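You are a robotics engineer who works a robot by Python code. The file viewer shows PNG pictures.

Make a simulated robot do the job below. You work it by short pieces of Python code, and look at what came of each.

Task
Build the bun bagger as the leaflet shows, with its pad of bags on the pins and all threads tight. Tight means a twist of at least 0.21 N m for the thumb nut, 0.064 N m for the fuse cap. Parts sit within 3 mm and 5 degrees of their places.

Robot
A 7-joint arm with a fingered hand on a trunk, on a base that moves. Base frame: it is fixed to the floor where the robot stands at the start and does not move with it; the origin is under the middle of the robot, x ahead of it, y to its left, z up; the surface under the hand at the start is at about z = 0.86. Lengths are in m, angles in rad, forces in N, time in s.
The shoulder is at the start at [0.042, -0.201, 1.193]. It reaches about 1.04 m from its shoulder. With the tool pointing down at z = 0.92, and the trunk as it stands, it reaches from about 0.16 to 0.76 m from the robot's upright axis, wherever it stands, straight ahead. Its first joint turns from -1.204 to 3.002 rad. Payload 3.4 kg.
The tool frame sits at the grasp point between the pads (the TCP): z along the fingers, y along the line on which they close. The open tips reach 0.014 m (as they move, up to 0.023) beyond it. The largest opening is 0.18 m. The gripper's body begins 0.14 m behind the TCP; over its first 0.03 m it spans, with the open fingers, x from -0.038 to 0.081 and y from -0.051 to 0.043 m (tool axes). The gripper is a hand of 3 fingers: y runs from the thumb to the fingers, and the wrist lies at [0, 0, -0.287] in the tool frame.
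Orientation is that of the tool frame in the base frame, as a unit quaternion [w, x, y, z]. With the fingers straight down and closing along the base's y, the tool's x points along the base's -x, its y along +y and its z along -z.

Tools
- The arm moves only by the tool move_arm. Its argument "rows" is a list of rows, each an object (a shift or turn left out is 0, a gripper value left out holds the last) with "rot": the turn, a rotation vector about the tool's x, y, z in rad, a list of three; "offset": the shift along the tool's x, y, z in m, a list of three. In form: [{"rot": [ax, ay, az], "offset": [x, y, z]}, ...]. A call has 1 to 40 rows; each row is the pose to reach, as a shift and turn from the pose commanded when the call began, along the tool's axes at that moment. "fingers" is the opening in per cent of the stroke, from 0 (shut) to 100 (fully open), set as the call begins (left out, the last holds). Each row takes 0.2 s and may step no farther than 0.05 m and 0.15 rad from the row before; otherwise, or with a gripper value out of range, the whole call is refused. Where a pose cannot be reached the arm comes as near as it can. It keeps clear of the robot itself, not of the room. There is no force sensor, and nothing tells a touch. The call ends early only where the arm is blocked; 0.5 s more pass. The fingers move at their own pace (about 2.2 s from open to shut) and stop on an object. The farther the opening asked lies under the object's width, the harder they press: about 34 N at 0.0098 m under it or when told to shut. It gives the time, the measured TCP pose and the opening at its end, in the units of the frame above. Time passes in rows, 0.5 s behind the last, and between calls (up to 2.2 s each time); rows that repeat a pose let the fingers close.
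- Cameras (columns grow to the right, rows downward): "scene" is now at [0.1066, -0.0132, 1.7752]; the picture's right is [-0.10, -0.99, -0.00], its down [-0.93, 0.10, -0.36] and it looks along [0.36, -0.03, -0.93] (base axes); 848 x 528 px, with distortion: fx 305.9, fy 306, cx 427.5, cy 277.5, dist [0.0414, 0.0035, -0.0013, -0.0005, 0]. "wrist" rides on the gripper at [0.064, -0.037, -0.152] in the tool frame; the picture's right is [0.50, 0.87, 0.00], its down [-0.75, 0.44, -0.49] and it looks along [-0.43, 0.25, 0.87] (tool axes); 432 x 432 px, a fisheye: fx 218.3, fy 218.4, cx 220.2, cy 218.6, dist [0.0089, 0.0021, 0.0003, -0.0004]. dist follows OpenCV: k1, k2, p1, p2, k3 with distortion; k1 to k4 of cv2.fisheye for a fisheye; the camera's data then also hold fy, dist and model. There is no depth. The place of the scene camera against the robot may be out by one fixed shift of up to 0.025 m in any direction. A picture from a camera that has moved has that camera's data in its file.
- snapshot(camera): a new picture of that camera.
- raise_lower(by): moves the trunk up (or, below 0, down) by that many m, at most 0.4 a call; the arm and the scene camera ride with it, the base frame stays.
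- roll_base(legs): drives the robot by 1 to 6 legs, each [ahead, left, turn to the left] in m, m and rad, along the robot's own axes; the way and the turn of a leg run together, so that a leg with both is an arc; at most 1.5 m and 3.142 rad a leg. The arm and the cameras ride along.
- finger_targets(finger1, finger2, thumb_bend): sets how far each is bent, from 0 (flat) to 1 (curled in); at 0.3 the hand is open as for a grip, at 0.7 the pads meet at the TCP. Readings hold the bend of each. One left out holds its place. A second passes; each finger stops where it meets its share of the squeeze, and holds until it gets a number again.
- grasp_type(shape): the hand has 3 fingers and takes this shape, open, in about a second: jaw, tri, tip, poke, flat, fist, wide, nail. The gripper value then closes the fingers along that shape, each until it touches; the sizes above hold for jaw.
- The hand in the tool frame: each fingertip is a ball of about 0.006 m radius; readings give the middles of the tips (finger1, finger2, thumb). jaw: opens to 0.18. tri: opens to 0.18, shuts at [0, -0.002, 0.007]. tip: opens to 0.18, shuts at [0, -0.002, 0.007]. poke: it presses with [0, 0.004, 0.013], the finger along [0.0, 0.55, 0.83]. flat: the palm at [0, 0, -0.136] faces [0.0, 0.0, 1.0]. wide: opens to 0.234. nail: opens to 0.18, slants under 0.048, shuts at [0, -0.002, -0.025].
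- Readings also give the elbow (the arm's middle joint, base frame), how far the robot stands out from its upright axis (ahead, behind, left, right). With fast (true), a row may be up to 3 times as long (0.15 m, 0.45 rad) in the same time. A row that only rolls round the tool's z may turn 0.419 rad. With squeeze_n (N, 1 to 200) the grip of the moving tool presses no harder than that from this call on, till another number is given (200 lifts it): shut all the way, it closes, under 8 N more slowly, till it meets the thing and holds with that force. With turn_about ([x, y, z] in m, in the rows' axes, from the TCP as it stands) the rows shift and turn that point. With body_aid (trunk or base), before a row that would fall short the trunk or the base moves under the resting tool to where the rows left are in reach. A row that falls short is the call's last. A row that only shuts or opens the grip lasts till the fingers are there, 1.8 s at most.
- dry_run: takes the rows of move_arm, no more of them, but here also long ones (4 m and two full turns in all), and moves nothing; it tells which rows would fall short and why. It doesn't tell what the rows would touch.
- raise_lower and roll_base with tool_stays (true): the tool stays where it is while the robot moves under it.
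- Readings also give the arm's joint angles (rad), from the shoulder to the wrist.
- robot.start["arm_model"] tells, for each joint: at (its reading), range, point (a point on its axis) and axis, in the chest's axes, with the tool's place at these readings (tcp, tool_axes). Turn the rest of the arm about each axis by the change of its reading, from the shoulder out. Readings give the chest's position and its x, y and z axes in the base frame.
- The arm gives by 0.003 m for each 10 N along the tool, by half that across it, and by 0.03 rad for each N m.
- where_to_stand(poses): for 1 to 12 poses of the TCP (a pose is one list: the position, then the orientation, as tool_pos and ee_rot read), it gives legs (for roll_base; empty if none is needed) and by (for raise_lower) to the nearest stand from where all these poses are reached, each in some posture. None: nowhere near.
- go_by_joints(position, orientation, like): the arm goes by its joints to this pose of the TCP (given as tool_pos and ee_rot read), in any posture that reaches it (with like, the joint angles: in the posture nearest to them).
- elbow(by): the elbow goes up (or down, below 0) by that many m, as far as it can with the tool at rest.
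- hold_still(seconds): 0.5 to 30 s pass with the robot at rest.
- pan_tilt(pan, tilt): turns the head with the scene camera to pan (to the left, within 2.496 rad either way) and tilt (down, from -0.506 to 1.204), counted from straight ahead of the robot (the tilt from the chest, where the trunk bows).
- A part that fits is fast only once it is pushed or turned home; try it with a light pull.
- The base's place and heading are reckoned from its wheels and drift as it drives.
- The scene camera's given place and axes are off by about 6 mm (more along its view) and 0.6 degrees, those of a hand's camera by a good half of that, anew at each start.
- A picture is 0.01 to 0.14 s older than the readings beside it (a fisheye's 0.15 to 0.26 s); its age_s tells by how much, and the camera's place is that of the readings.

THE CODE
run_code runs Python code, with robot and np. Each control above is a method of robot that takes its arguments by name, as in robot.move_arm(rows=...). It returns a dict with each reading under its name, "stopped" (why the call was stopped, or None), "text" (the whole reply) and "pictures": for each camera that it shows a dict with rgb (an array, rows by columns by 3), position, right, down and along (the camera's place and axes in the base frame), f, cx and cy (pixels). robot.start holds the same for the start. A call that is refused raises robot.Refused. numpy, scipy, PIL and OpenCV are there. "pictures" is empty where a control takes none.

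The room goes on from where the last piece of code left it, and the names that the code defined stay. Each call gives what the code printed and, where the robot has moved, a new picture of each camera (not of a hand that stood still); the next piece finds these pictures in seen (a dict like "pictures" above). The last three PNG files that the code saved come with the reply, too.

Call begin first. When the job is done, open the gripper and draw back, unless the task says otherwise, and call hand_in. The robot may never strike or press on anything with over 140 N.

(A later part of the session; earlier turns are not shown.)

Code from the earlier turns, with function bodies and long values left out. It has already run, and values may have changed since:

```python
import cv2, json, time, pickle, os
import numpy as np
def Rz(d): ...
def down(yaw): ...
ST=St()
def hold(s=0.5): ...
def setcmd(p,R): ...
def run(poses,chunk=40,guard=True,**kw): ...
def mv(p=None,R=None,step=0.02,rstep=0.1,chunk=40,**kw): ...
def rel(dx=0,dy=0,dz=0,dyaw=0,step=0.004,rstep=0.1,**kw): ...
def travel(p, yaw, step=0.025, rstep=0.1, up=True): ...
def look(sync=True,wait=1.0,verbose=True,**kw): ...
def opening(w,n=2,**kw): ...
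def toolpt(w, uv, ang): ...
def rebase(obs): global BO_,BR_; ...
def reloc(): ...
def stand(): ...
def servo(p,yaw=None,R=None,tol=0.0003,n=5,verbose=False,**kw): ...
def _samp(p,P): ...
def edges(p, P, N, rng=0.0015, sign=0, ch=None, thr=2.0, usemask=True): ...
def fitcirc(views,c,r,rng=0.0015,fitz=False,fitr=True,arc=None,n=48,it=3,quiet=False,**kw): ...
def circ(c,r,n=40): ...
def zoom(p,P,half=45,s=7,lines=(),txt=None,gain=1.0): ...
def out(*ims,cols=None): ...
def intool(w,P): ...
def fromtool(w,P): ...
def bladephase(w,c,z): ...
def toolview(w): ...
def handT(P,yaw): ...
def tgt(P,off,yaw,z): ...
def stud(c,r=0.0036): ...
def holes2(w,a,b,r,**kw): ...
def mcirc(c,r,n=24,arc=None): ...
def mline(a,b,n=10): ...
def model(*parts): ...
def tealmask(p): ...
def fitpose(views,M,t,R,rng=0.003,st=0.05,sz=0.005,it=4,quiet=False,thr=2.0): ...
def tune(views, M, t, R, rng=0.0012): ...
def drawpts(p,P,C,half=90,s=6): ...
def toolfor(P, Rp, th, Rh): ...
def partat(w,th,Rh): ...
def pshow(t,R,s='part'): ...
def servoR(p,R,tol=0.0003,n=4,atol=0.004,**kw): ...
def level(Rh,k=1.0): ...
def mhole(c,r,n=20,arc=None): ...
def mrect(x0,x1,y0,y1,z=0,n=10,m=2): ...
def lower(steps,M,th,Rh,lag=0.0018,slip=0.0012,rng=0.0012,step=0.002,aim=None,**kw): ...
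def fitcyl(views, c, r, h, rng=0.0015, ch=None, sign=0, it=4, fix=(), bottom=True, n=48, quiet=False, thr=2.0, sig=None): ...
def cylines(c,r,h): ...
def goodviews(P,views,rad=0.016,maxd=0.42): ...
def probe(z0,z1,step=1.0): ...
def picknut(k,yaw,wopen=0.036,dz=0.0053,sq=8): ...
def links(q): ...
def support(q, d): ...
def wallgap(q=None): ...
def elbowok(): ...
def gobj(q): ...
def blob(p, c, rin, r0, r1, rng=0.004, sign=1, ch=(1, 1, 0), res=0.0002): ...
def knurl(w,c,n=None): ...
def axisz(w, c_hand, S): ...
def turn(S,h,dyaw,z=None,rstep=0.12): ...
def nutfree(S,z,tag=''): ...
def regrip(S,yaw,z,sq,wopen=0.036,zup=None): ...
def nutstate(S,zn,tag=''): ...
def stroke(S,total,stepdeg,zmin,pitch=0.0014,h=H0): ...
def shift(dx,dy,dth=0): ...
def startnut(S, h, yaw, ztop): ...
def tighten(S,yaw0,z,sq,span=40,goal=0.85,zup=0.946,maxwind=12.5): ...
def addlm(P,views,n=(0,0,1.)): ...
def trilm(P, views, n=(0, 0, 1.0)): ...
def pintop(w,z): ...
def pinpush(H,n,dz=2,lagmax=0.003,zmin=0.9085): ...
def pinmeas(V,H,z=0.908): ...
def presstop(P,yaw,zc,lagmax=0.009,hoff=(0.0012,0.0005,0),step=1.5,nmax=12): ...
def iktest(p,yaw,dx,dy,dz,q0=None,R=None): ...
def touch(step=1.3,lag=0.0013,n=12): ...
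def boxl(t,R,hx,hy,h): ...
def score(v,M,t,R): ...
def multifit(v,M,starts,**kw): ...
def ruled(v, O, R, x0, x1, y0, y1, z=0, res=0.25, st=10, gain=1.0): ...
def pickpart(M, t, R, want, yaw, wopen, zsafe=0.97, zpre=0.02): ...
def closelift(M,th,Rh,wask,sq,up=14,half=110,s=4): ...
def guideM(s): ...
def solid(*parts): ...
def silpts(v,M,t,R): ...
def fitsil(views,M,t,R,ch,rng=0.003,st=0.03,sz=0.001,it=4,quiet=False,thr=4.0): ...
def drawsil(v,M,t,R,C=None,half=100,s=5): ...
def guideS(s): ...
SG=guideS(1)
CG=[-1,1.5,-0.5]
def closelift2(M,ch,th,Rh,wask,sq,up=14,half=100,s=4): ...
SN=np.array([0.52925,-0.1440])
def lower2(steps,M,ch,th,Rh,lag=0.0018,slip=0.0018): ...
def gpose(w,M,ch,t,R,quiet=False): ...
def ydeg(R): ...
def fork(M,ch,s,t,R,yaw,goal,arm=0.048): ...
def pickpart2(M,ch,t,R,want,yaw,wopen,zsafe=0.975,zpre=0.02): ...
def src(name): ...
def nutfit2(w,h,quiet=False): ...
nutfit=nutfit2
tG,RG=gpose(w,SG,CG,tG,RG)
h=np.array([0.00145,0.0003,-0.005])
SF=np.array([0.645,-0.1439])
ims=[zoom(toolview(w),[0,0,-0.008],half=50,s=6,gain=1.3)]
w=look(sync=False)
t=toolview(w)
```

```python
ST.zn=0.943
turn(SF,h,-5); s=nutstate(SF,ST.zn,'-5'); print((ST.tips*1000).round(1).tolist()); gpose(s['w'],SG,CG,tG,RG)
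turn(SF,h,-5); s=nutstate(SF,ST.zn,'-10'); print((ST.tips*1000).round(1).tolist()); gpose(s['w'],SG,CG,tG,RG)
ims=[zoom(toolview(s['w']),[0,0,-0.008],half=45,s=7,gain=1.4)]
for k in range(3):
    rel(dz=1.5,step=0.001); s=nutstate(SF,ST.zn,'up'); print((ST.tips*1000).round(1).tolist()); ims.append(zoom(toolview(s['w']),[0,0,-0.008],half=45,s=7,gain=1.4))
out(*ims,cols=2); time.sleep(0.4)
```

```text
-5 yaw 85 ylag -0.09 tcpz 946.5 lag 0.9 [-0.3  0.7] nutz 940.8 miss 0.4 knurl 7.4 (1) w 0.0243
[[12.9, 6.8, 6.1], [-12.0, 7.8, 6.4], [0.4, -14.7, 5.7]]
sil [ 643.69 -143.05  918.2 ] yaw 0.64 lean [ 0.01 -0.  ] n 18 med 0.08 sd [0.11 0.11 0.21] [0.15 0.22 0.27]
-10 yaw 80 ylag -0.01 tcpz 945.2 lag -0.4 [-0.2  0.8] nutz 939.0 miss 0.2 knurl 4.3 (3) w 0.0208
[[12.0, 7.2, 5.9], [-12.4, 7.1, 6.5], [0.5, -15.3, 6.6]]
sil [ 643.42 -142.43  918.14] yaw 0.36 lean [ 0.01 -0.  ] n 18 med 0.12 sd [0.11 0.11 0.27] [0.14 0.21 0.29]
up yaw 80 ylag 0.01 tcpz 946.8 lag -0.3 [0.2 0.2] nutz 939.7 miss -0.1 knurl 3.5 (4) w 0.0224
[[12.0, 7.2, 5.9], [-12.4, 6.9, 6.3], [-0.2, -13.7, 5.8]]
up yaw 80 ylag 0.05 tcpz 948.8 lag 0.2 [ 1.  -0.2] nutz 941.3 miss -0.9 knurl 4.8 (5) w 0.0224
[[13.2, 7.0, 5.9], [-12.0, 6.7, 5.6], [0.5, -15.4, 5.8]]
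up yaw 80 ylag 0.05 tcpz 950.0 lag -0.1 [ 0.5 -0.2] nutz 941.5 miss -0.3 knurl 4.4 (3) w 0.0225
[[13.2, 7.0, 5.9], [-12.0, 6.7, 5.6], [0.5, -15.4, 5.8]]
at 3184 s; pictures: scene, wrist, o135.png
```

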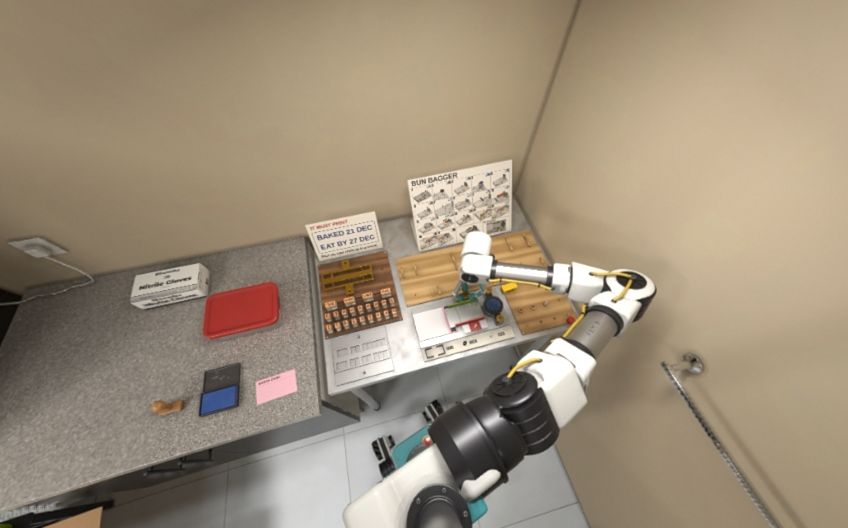

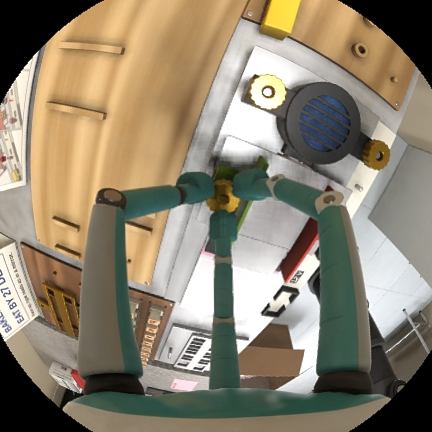

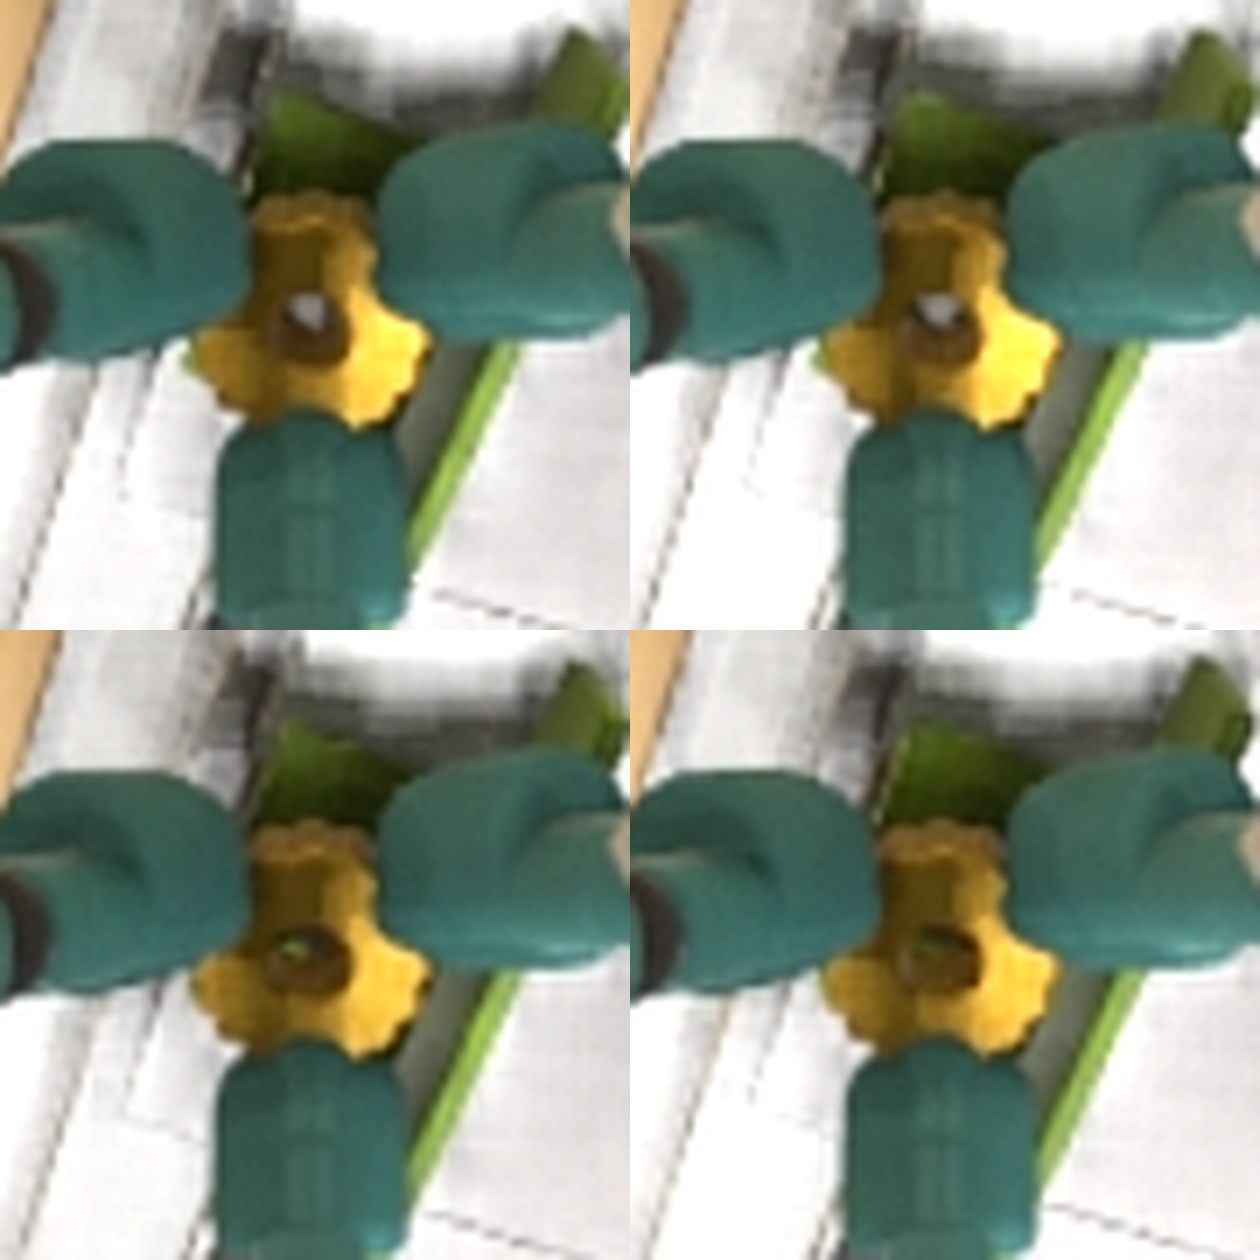

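```python
h=np.array([0.0013,0.0003,-0.0075])
N0=ST.cp_[:2]+[-0.0002,0.0008]+(Rz(80)@h)[:2]; print(N0,SF)
w=look(verbose=False); turn(SF,h,12); w=servoR(tgt(SF,h,92,0.9505),down(92),tol=0.0003,n=5,atol=0.02); ims=[]
for i in range(9):
    rel(dz=-1,step=0.001); s=nutstate(SF,0.941,'dn'); w=s['w']; L=w['tp'][2]-ST.cp_[2]; print('   ',(ST.tips*1000).round(1).tolist(),(partat(w,h,np.eye(3))[0]*1000).round(1))
    ims.append(zoom(toolview(w),[0,0,-0.008],half=36,s=7,gain=1.4))
    if ST.cp_[2]<0.9430 or L>0.0012: break
gpose(w,SG,CG,tG,RG)
out(*ims,cols=4); time.sleep(0.4)
```

```text
[ 0.6448 -0.1432] [ 0.645  -0.1439]
servo 5 err [ 0.41 -1.25  1.41] ang [-2.2 -5.   1. ] n 17
dn yaw 92 ylag -0.00 tcpz 949.1 lag 1.0 [-0. -0.] nutz 945.3 miss -1.0 knurl 6.9 (4) w 0.0222
    [[12.7, 5.6, 5.7], [-12.0, 6.7, 5.6], [0.0, -15.5, 5.8]] [ 644.6 -142.7  941.6]
dn yaw 92 ylag -0.02 tcpz 947.6 lag 0.5 [-0.3 -0.2] nutz 944.1 miss -0.4 knurl 7.6 (4) w 0.0222
    [[12.7, 5.6, 5.7], [-12.0, 6.7, 5.6], [0.0, -15.5, 5.8]] [ 644.2 -142.8  940.1]
dn yaw 92 ylag -0.01 tcpz 947.0 lag 0.9 [-0.  -0.2] nutz 943.5 miss -0.4 knurl 4.0 (5) w 0.0220
    [[11.7, 7.0, 6.0], [-12.0, 6.7, 5.6], [0.0, -15.5, 5.8]] [ 644.5 -142.9  939.5]
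dn yaw 92 ylag -0.01 tcpz 946.8 lag 1.7 [0.2 0. ] nutz 943.3 miss -0.3 knurl 2.6 (4) w 0.0221
    [[13.1, 7.4, 5.3], [-12.0, 6.7, 5.6], [-0.6, -14.1, 5.8]] [ 644.7 -142.6  939.3]
sil [ 643.61 -142.34  918.13] yaw 0.67 lean [0.   0.01] n 27 med 0.27 sd [0.11 0.11 0.18] [0.16 0.21 0.27]
at 3198 s; pictures: scene, wrist
```

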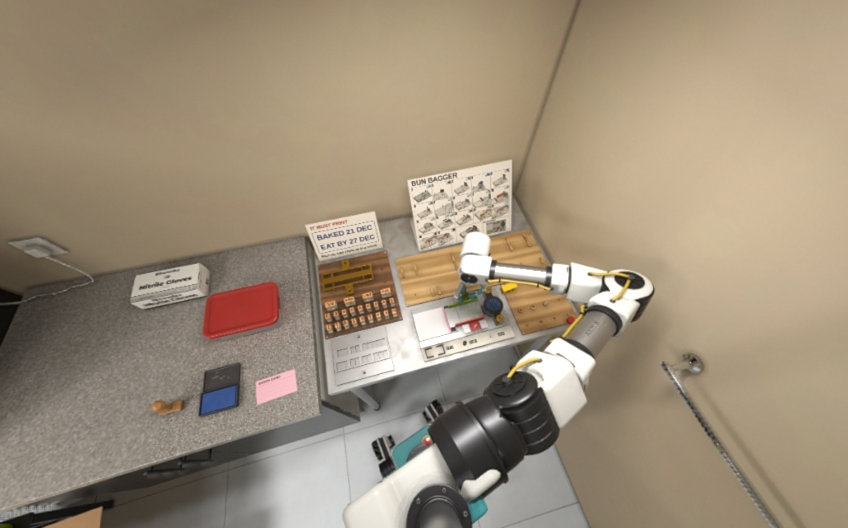

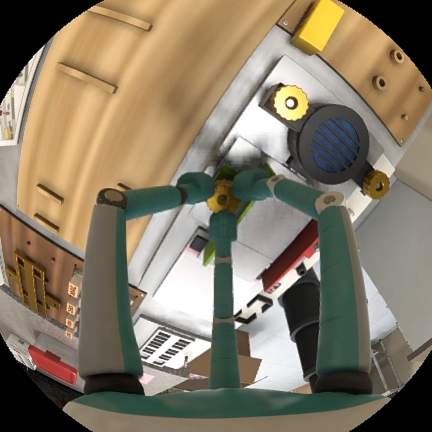

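```python
ims=ims[-2:]
for d in [(0.1,-0.5,0.3),(0.1,-0.4,0),(0,-0.4,0)]:
    rel(*d,step=0.001); s=nutstate(SF,0.941,'side'); w=s['w']; L=w['tp'][2]-ST.cp_[2]; print('   ',(ST.tips*1000).round(1).tolist(),(partat(w,h,np.eye(3))[0]*1000).round(1))
    ims.append(zoom(toolview(w),[0,0,-0.008],half=36,s=7,gain=1.4))
    if L<0.0005: break
out(*ims,cols=3); time.sleep(0.6)
```

```text
side yaw 92 ylag -0.01 tcpz 945.1 lag -0.3 [ 0.2 -0.1] nutz 940.5 miss 0.1 knurl 2.9 (4) w 0.0220
    [[13.1, 7.4, 5.3], [-12.0, 6.7, 5.6], [-0.6, -14.1, 5.8]] [ 644.9 -143.2  937.6]
at 3199 s; pictures: scene, wrist, o137.png
```

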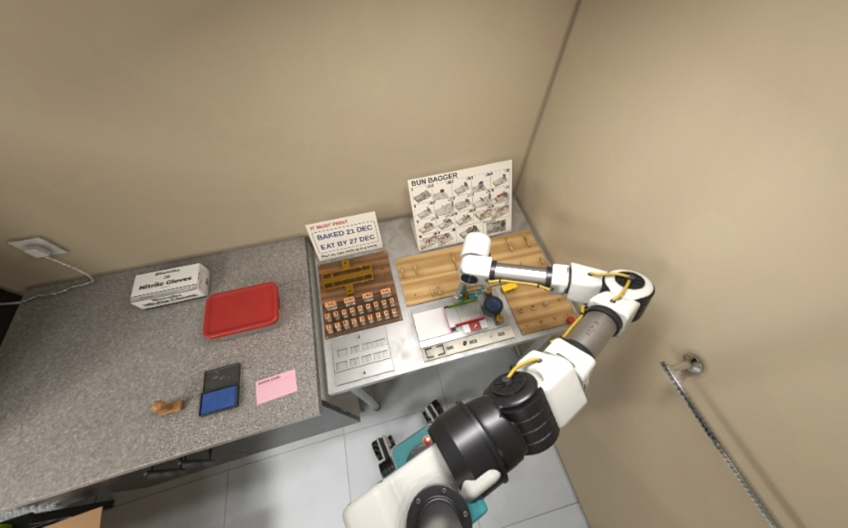

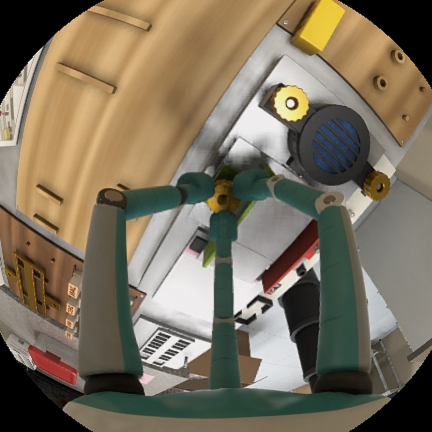

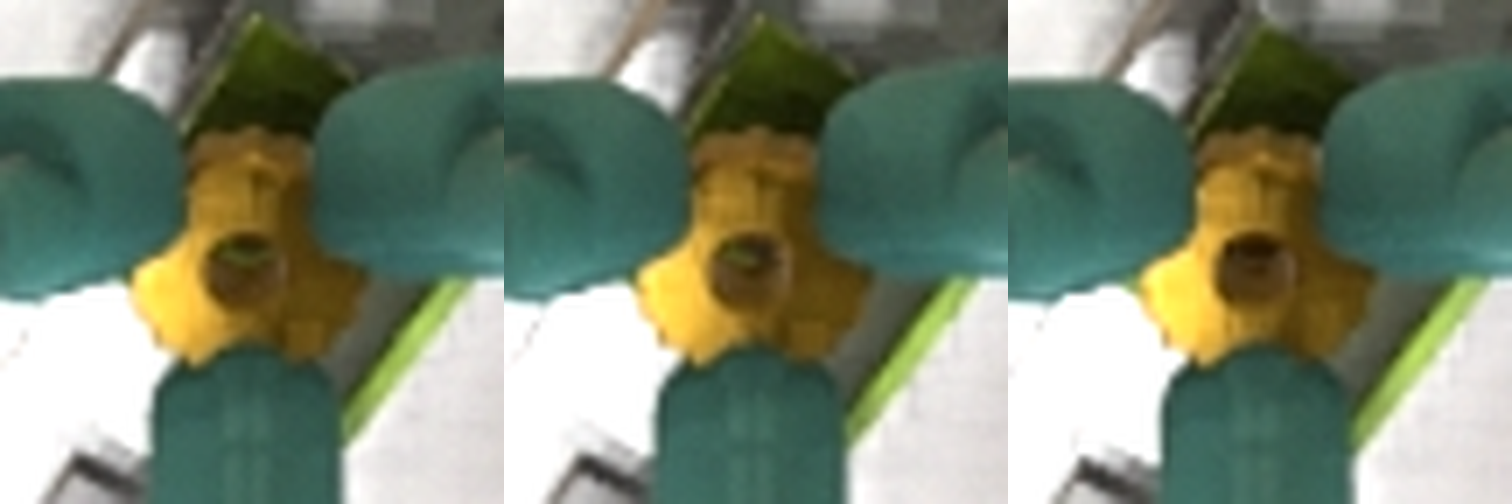

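```python
ims=[]
for i in range(5):
    rel(dz=-0.8,step=0.001); s=nutstate(SF,0.940,'dn'); w=s['w']; L=w['tp'][2]-ST.cp_[2]; print('   ',(ST.tips*1000).round(1).tolist(),(partat(w,h,np.eye(3))[0]*1000).round(1))
    ims.append(zoom(toolview(w),[0,0,-0.008],half=36,s=7,gain=1.4))
    if L>0.0011: break
gpose(w,SG,CG,tG,RG)
out(*ims,cols=3); time.sleep(0.6)
```

```text
dn yaw 92 ylag -0.03 tcpz 944.4 lag -0.2 [ 0.5 -0.8] nutz 938.8 miss 0.5 knurl 4.0 (4) w 0.0220
    [[12.0, 6.7, 6.0], [-12.9, 8.1, 6.1], [-0.6, -14.1, 5.8]] [ 645.2 -144.   936.9]
dn yaw 92 ylag 0.02 tcpz 944.0 lag 0.2 [ 0.3 -1.1] nutz 937.8 miss 0.6 knurl 6.4 (4) w 0.0222
    [[12.4, 6.8, 6.0], [-12.9, 8.1, 6.1], [-0.6, -14.1, 5.8]] [ 645.  -144.2  936.5]
dn yaw 92 ylag -0.00 tcpz 942.6 lag -0.4 [ 0.1 -1.2] nutz 936.7 miss 0.8 knurl 5.3 (4) w 0.0218
    [[12.4, 6.8, 6.0], [-12.9, 8.1, 6.1], [-0.6, -14.1, 5.8]] [ 644.8 -144.3  935.1]
dn yaw 92 ylag 0.00 tcpz 942.6 lag 0.4 [ 0.2 -1.2] nutz 936.7 miss 0.7 knurl 6.0 (4) w 0.0221
    [[12.4, 6.8, 6.0], [-12.9, 8.1, 6.1], [-0.6, -14.1, 5.8]] [ 644.9 -144.3  935.1]
dn yaw 92 ylag 0.02 tcpz 941.8 lag 0.4 [ 0.3 -1.2] nutz 935.6 miss 0.7 knurl 6.9 (4) w 0.0221
    [[12.4, 6.8, 6.0], [-12.9, 8.1, 6.1], [-0.6, -14.1, 5.8]] [ 645.  -144.3  934.3]
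sil [ 643.65 -142.84  918.06] yaw 0.60 lean [0.01 0.03] n 27 med 0.20 sd [0.11 0.11 0.17] [0.15 0.24 0.27]
at 3205 s; pictures: scene, wrist, o138.png
```

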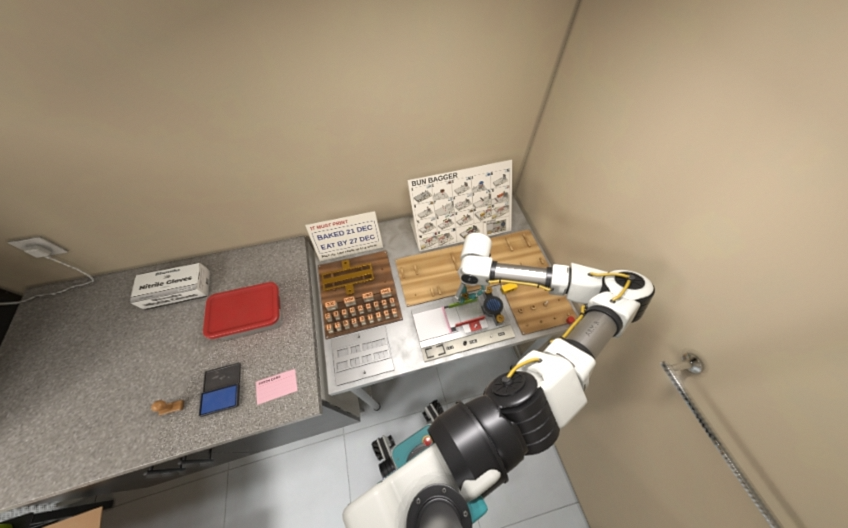

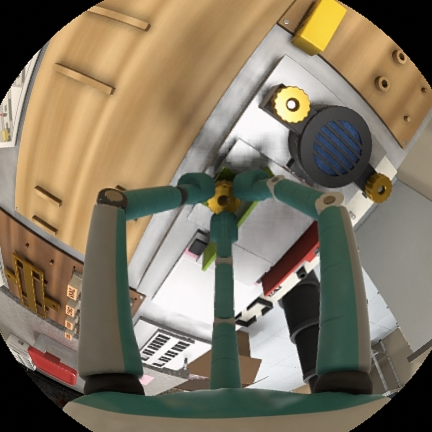

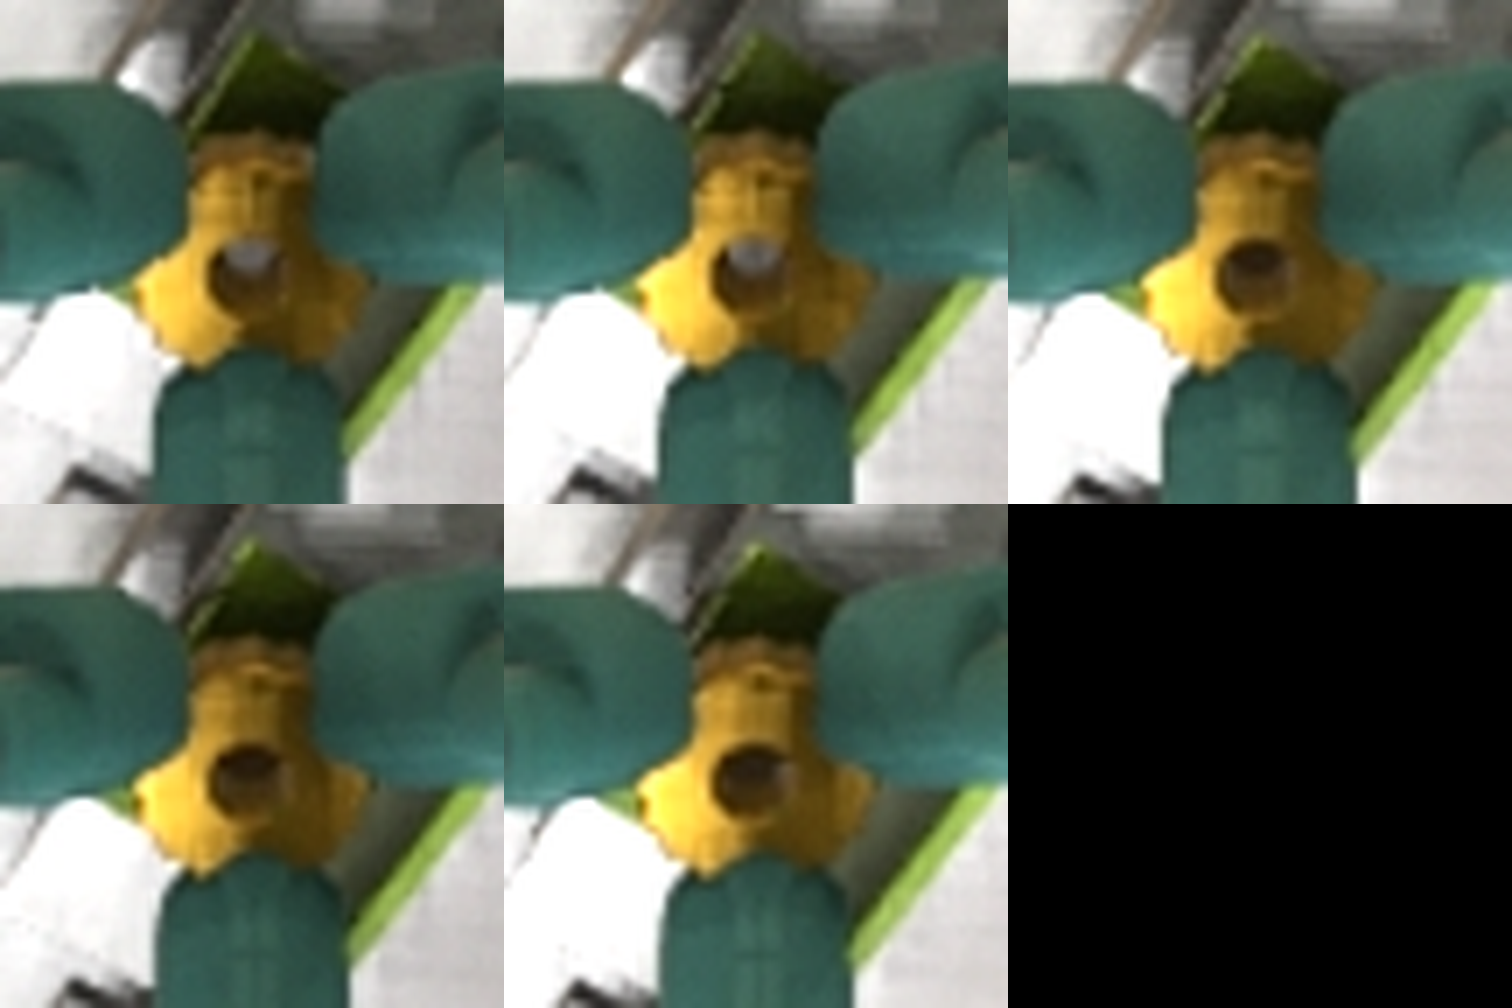

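```python
ims=[]
for i in range(7):
    rel(dz=-0.8,step=0.001); s=nutstate(SF,0.935,'dn'); w=s['w']; L=w['tp'][2]-ST.cp_[2]; print('   ',(ST.tips*1000).round(1).tolist(),(partat(w,h,np.eye(3))[0]*1000).round(1))
    ims.append(zoom(toolview(w),[0,0,-0.008],half=36,s=7,gain=1.4))
    if L>0.0013: break
gpose(w,SG,CG,tG,RG)
out(*ims,cols=4); time.sleep(0.6)
```

```text
dn yaw 92 ylag 0.04 tcpz 941.7 lag 1.1 [ 0.5 -1.2] nutz 937.4 miss 0.6 knurl 4.6 (5) w 0.0212
    [[12.4, 6.8, 6.0], [-12.9, 8.1, 6.1], [-0.6, -14.1, 5.8]] [ 645.2 -144.4  934.2]
dn yaw 92 ylag 0.05 tcpz 940.0 lag 0.2 [-0.3 -0.9] nutz 935.7 miss 0.5 knurl 4.4 (4) w 0.0210
    [[12.4, 6.8, 6.0], [-12.9, 8.1, 6.1], [-0.6, -14.1, 5.8]] [ 644.4 -144.1  932.5]
dn yaw 92 ylag 0.02 tcpz 939.5 lag 0.6 [-0.1 -0.9] nutz 935.4 miss 0.9 knurl 4.4 (2) w 0.0219
    [[12.4, 6.8, 6.0], [-12.9, 8.1, 6.1], [-0.6, -14.1, 5.8]] [ 644.6 -144.1  932.1]
dn yaw 92 ylag 0.03 tcpz 939.4 lag 1.2 [ 0.1 -0.7] nutz 936.5 miss 0.7 knurl 3.8 (5) w 0.0220
    [[12.4, 6.8, 6.0], [-12.9, 8.1, 6.1], [-0.6, -14.1, 5.8]] [ 644.8 -143.9  931.9]
dn yaw 92 ylag -0.00 tcpz 939.3 lag 1.9 [-0.1 -0.5] nutz 937.5 miss 0.7 knurl 4.4 (6) w 0.0220
    [[12.4, 6.8, 6.0], [-12.9, 8.1, 6.1], [-0.6, -14.1, 5.8]] [ 644.6 -143.6  931.8]
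sil [ 643.4  -142.55  918.11] yaw 0.49 lean [0.01 0.01] n 29 med 0.20 sd [0.11 0.11 0.16] [0.16 0.19 0.26]
at 3211 s; pictures: scene, wrist
```

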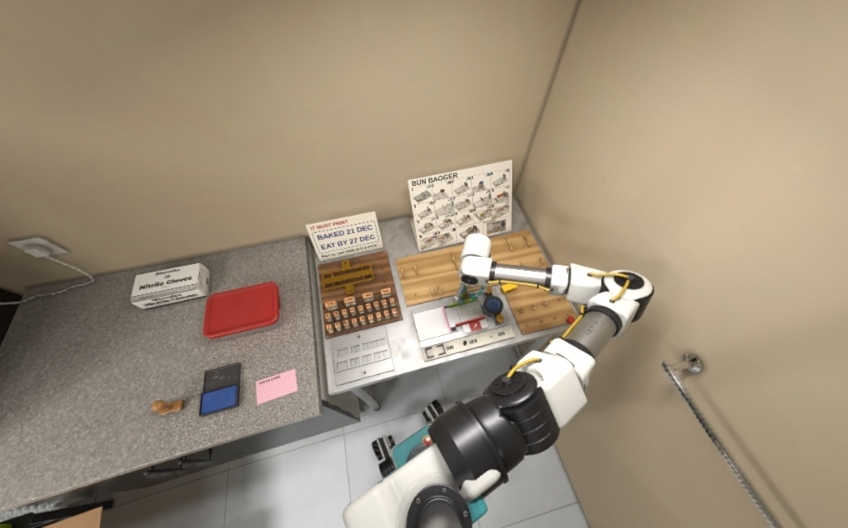

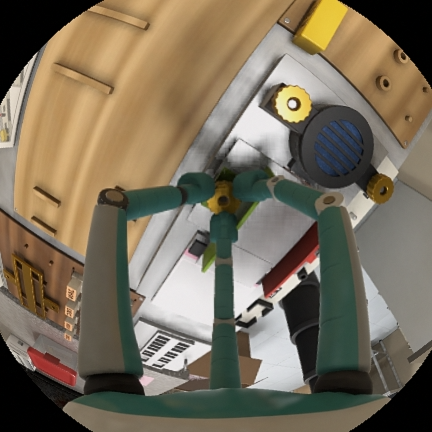

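```python
out(*ims,cols=3); time.sleep(0.6)
out(zoom(toolview(w),[0,0,-0.008],half=60,s=8,gain=1.4),zoom(w,[SF[0],SF[1],0.935],half=30,s=16,gain=1.4,lines=[circ([SF[0],SF[1],0.936],0.013),circ([SF[0],SF[1],0.936],0.0049),circ([SF[0],SF[1],0.936-0.0124],0.013)])); time.sleep(0.6)
```

```text
at 3211 s; pictures: o140.png, o141.png
```

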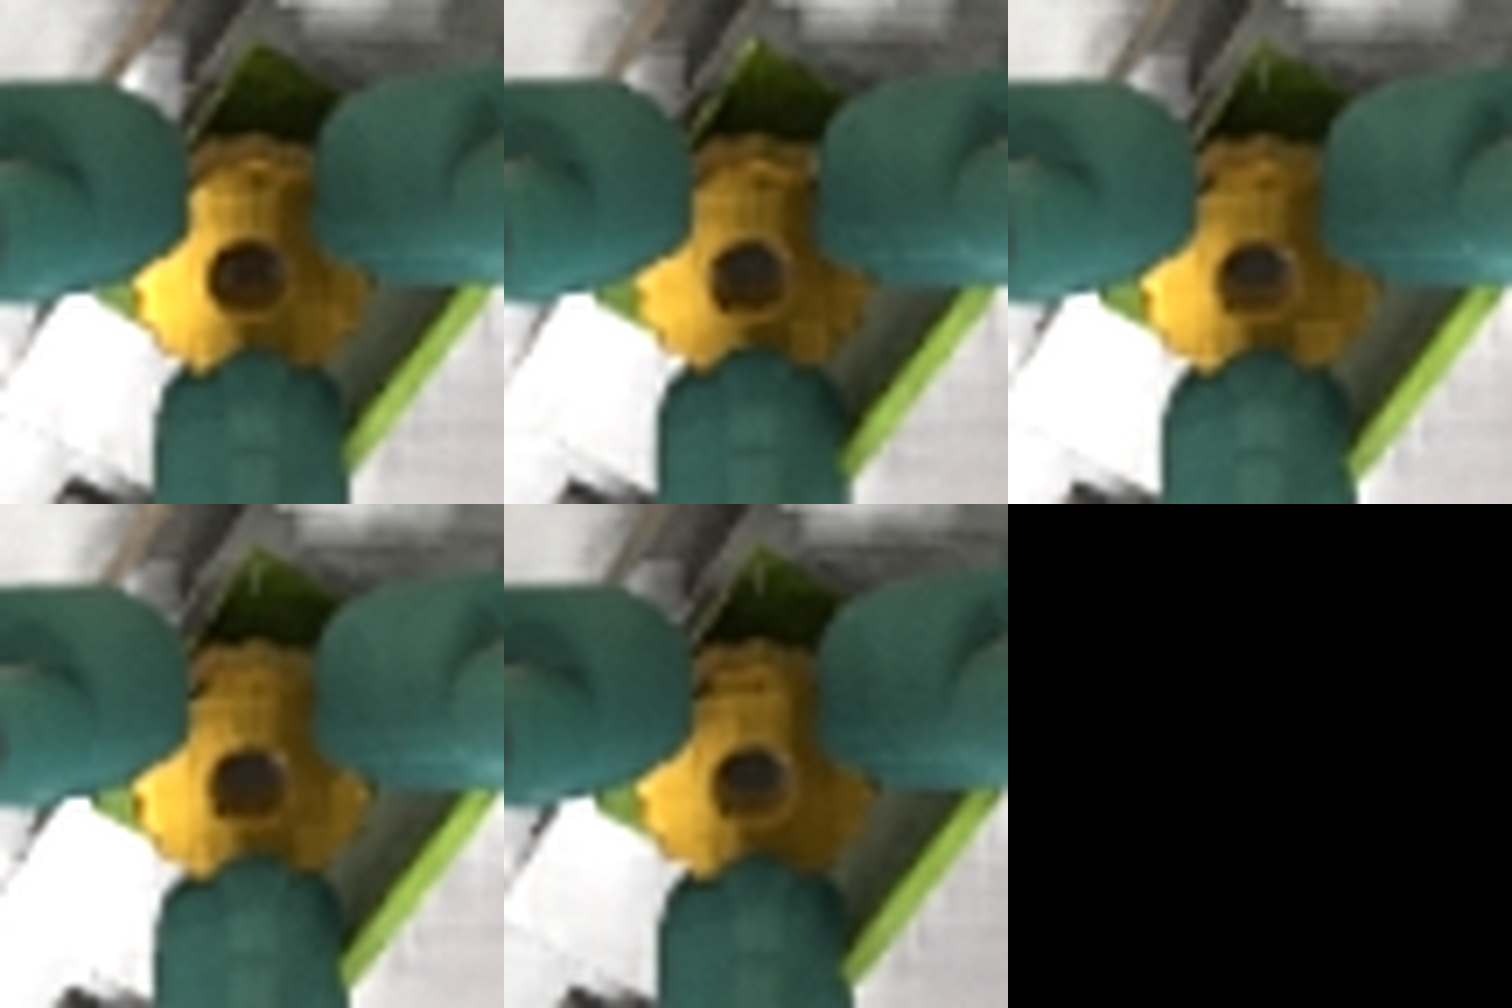

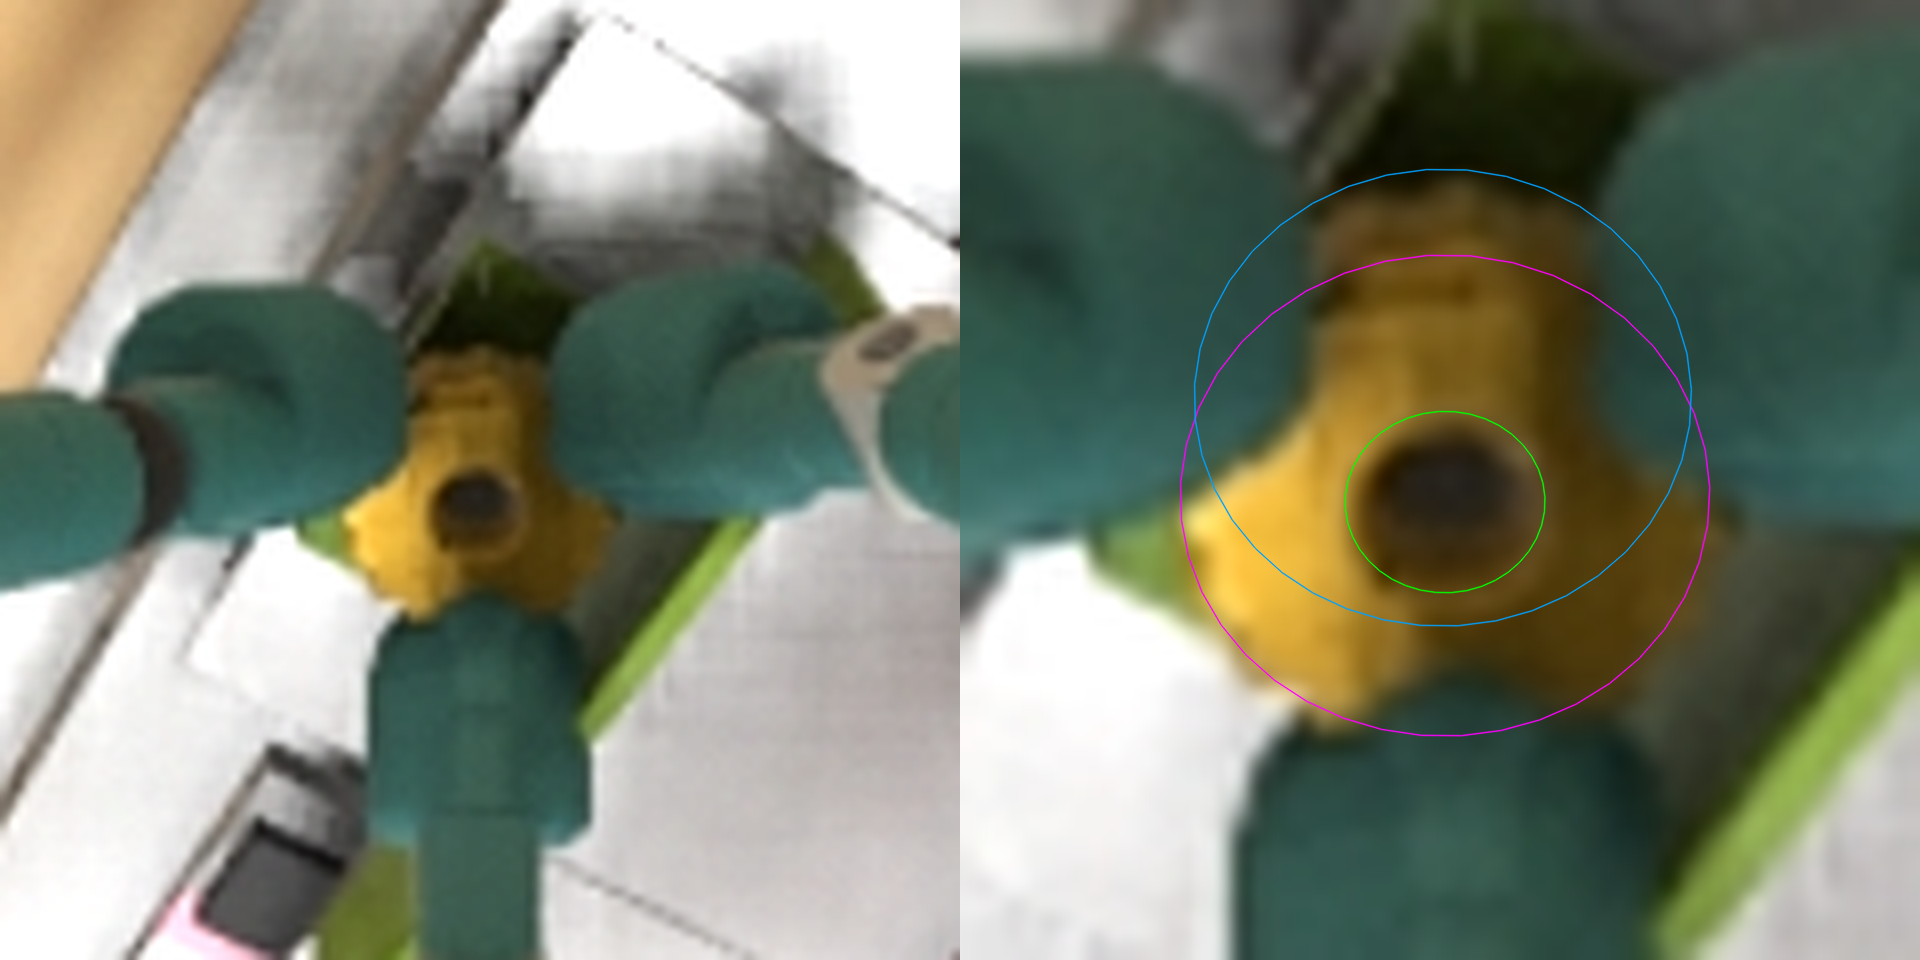

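```python
rel(dz=2,step=0.001); s=nutstate(SF,0.934,'eased')
rel(dz=1.5,step=0.001); s=nutstate(SF,0.934,'eased'); ims=[zoom(toolview(s['w']),[0,0,-0.008],half=45,s=7,gain=1.4)]
p0=ST.cp_.copy(); R0=ST.cR_.copy()
P=[(p0+np.array(d)/1000,R0) for d in [(0,0,0.5),(0.7,0,1.5),(1.4,0,3),(1.8,0,5),(1.8,0,8),(1.8,0,12),(1.8,0,16),(1.8,0,20)]]
run(P,fingers=0.029/0.18*100); s=nutstate(SF,0.934,'free'); w=s['w']; print((ST.tips*1000).round(1).tolist())
ims.append(zoom(toolview(w),[0,0,-0.02],half=45,s=7,gain=1.4))
opening(0.05); w=look(); tG2,RG2=gpose(w,SG,CG,tG,RG)
c,r,hh=fitcyl(w,[SF[0],SF[1],0.934],0.013,0.0124,ch=[1,0,-1],sign=-1,fix='xyrh',rng=0.002)
ims.append(zoom(w,[SF[0],SF[1],0.93],half=35,s=9,gain=1.4,lines=[circ(c,0.013),circ(c,0.0049),circ(c-[0,0,0.0124],0.013)]))
out(*ims); time.sleep(0.6)
```

```text
eased yaw 92 ylag -0.01 tcpz 939.7 lag 0.3 [-0.3 -0.6] nutz 935.6 miss 0.6 knurl 5.6 (3) w 0.0215
eased yaw 92 ylag -0.01 tcpz 940.1 lag -0.8 [-0.4 -0.8] nutz 935.0 miss 0.3 knurl 5.0 (4) w 0.0214
free yaw 92 ylag -0.05 tcpz 961.0 lag 0.1 [ 1.2 -0.7] nutz 936.1 miss 0.2 knurl 4.0 (5) w 0.0281
[[17.5, 10.1, 6.6], [-18.1, 11.0, 7.1], [-0.1, -21.2, 6.8]]
vis [ 647.98 -145.1   960.88] yaw 91.89 tilt [-4.4  0. ] n 13 | vis-cmd [ 1.14 -0.67 -0.01] vis-cam [-0.5  1.6  0.7] w 0.0499
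sil [ 643.93 -142.69  918.02] yaw 0.84 lean [0.01 0.02] n 30 med 0.23 sd [0.11 0.11 0.27] [0.14 0.19 0.27]
cyl [ 645.   -143.9   937.02] d 26.00 h 12.40 n 46 med 0.34 sd [0.01 0.01 0.26 0.01 0.01]
at 3219 s; pictures: scene, wrist, o142.png
```

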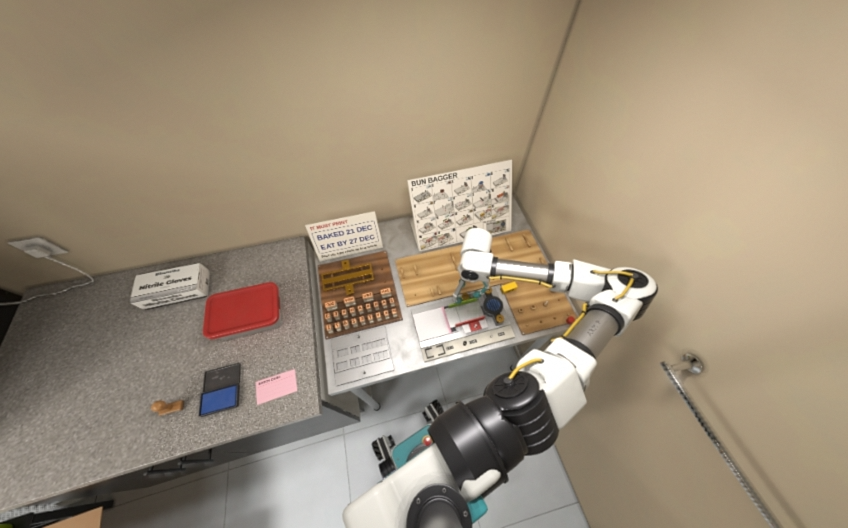

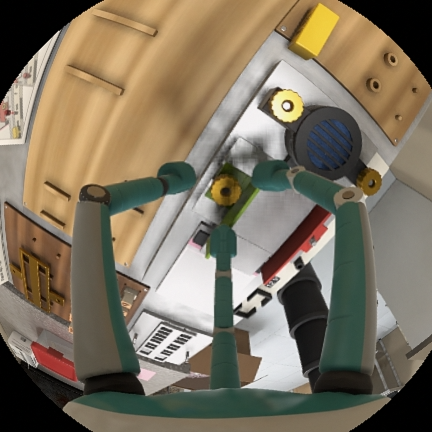

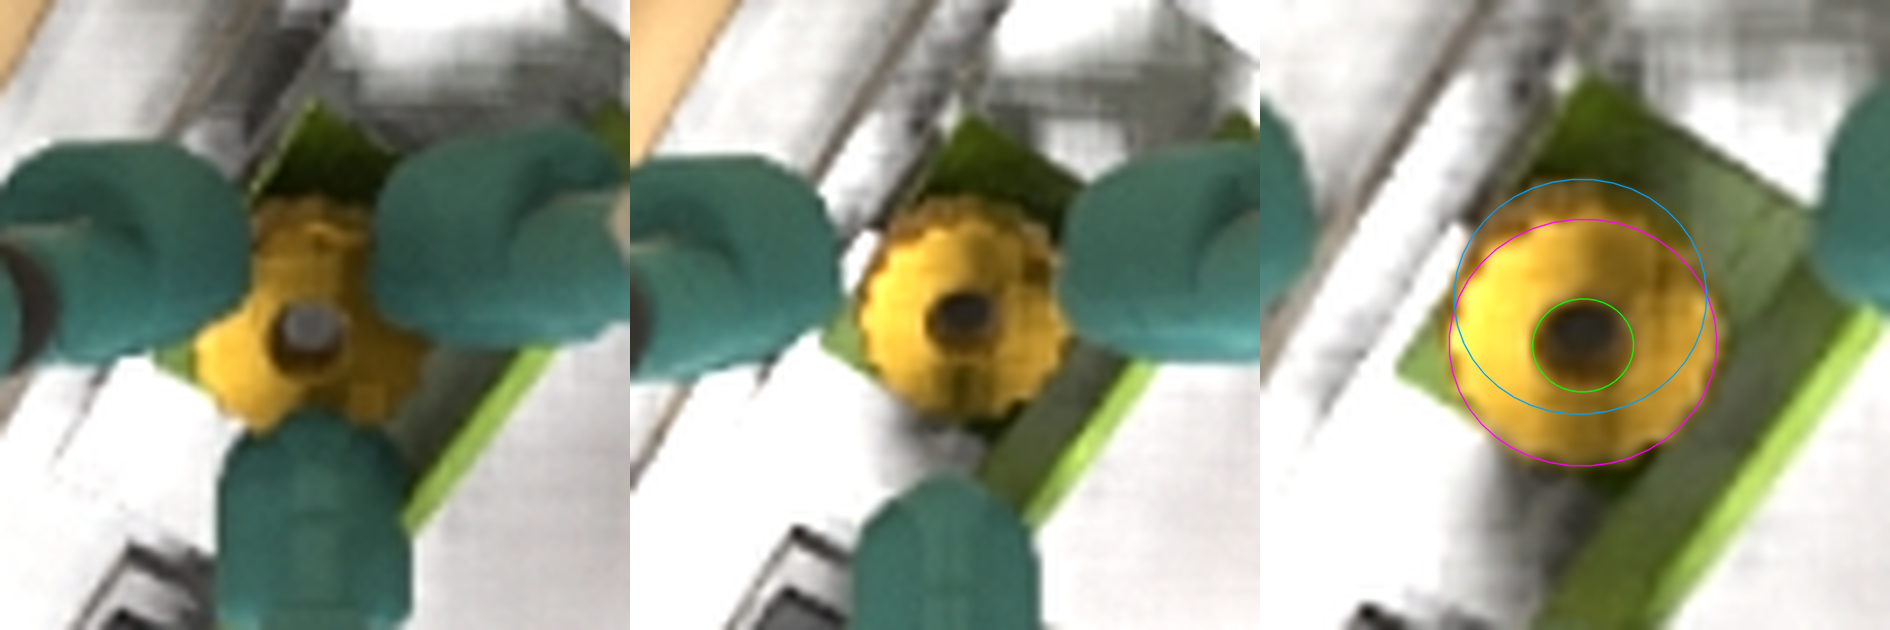

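```python
HF=np.array([0.0012,0.0005,0])
def presson(S,yaw,zn,lag=0.0025,wd=0.003):
    zc=zn+0.0138; opening(wd,n=1,squeeze_n=8); hold(0.5)
    w=servoR(tgt(S,HF,yaw,zc+0.005),down(yaw),tol=0.0005,n=2,atol=0.03); log=[]
    rel(dz=-3,step=0.002)
    for k in range(8):
        rel(dz=-1.2,step=0.002); w=look(sync=False,verbose=False,wait=0.6); L=w['tp'][2]-ST.cp_[2]; log.append((round(float(w['tp'][2]*1000),1),round(float(L*1000),1),w['nl']))
        if L>lag: break
    print('(z,lag,n)',log,(ST.tips*1000).round(1).tolist()); return w
mv([SF[0],SF[1],0.962],step=0.005); turn(SF,HF,100-ST.yaw)
w=presson(SF,100,0.936); ST.zn=0.936
s=nutstate(SF,ST.zn,'on'); ims=[zoom(toolview(s['w']),[0,0,-0.014],half=40,s=7,gain=1.4)]
for k in range(5):
    turn(SF,HF,-10 if k<2 else -20); s=nutstate(SF,ST.zn,'t'); ims.append(zoom(toolview(s['w']),[0,0,-0.014],half=40,s=7,gain=1.4))
gpose(s['w'],SG,CG,tG,RG); print((ST.tips*1000).round(1).tolist())
out(*ims,cols=3); time.sleep(0.6)
```

```text
servo 2 err [-0.34  0.21  0.77] ang [-1.3  1.7  1.5] n 24
(z,lag,n) [(950.8, 1.0, 19), (950.4, 1.8, 20), (950.3, 2.9, 24)] [[5.1, 3.6, 6.5], [-4.9, 3.9, 6.5], [-0.3, -3.0, 7.0]]
fitcirc: no edges
on yaw 100 ylag 0.01 tcpz 950.3 lag 2.9 [-0.1 -0.7] nutz 936.0 miss -0.0 knurl 2.3 (1) w 0.0001
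fitcirc: no edges
t yaw 90 ylag 0.01 tcpz 950.3 lag 2.9 [ 0.3 -0.6] nutz 936.0 miss -0.0 knurl 5.1 (1) w 0.0001
fitcirc: no edges
t yaw 80 ylag -0.03 tcpz 949.9 lag 2.5 [ 0.4 -0.3] nutz 936.0 miss -0.0 knurl 6.4 (1) w 0.0001
fitcirc: no edges
t yaw 60 ylag 0.09 tcpz 950.5 lag 3.1 [-0.1 -0.1] nutz 936.0 miss -0.0 knurl 3.8 (1) w 0.0001
fitcirc: no edges
t yaw 40 ylag 0.07 tcpz 950.4 lag 3.0 [0.3 0.4] nutz 936.0 miss 0.0 knurl -2.7 (1) w 0.0001
fitcirc: no edges
t yaw 20 ylag 0.15 tcpz 950.3 lag 2.9 [ 0.8 -0.1] nutz 936.0 miss 0.0 knurl -3.3 (1) w 0.0001
sil [ 644.09 -142.27  918.06] yaw 0.79 lean [-0.06  0.01] n 45 med 0.21 sd [0.11 0.11 0.12] [0.09 0.15 0.27]
[[3.2, 2.7, 6.6], [-4.7, 2.5, 7.0], [0.3, -3.2, 6.7]]
at 3241 s; pictures: scene, wrist, o143.png
```

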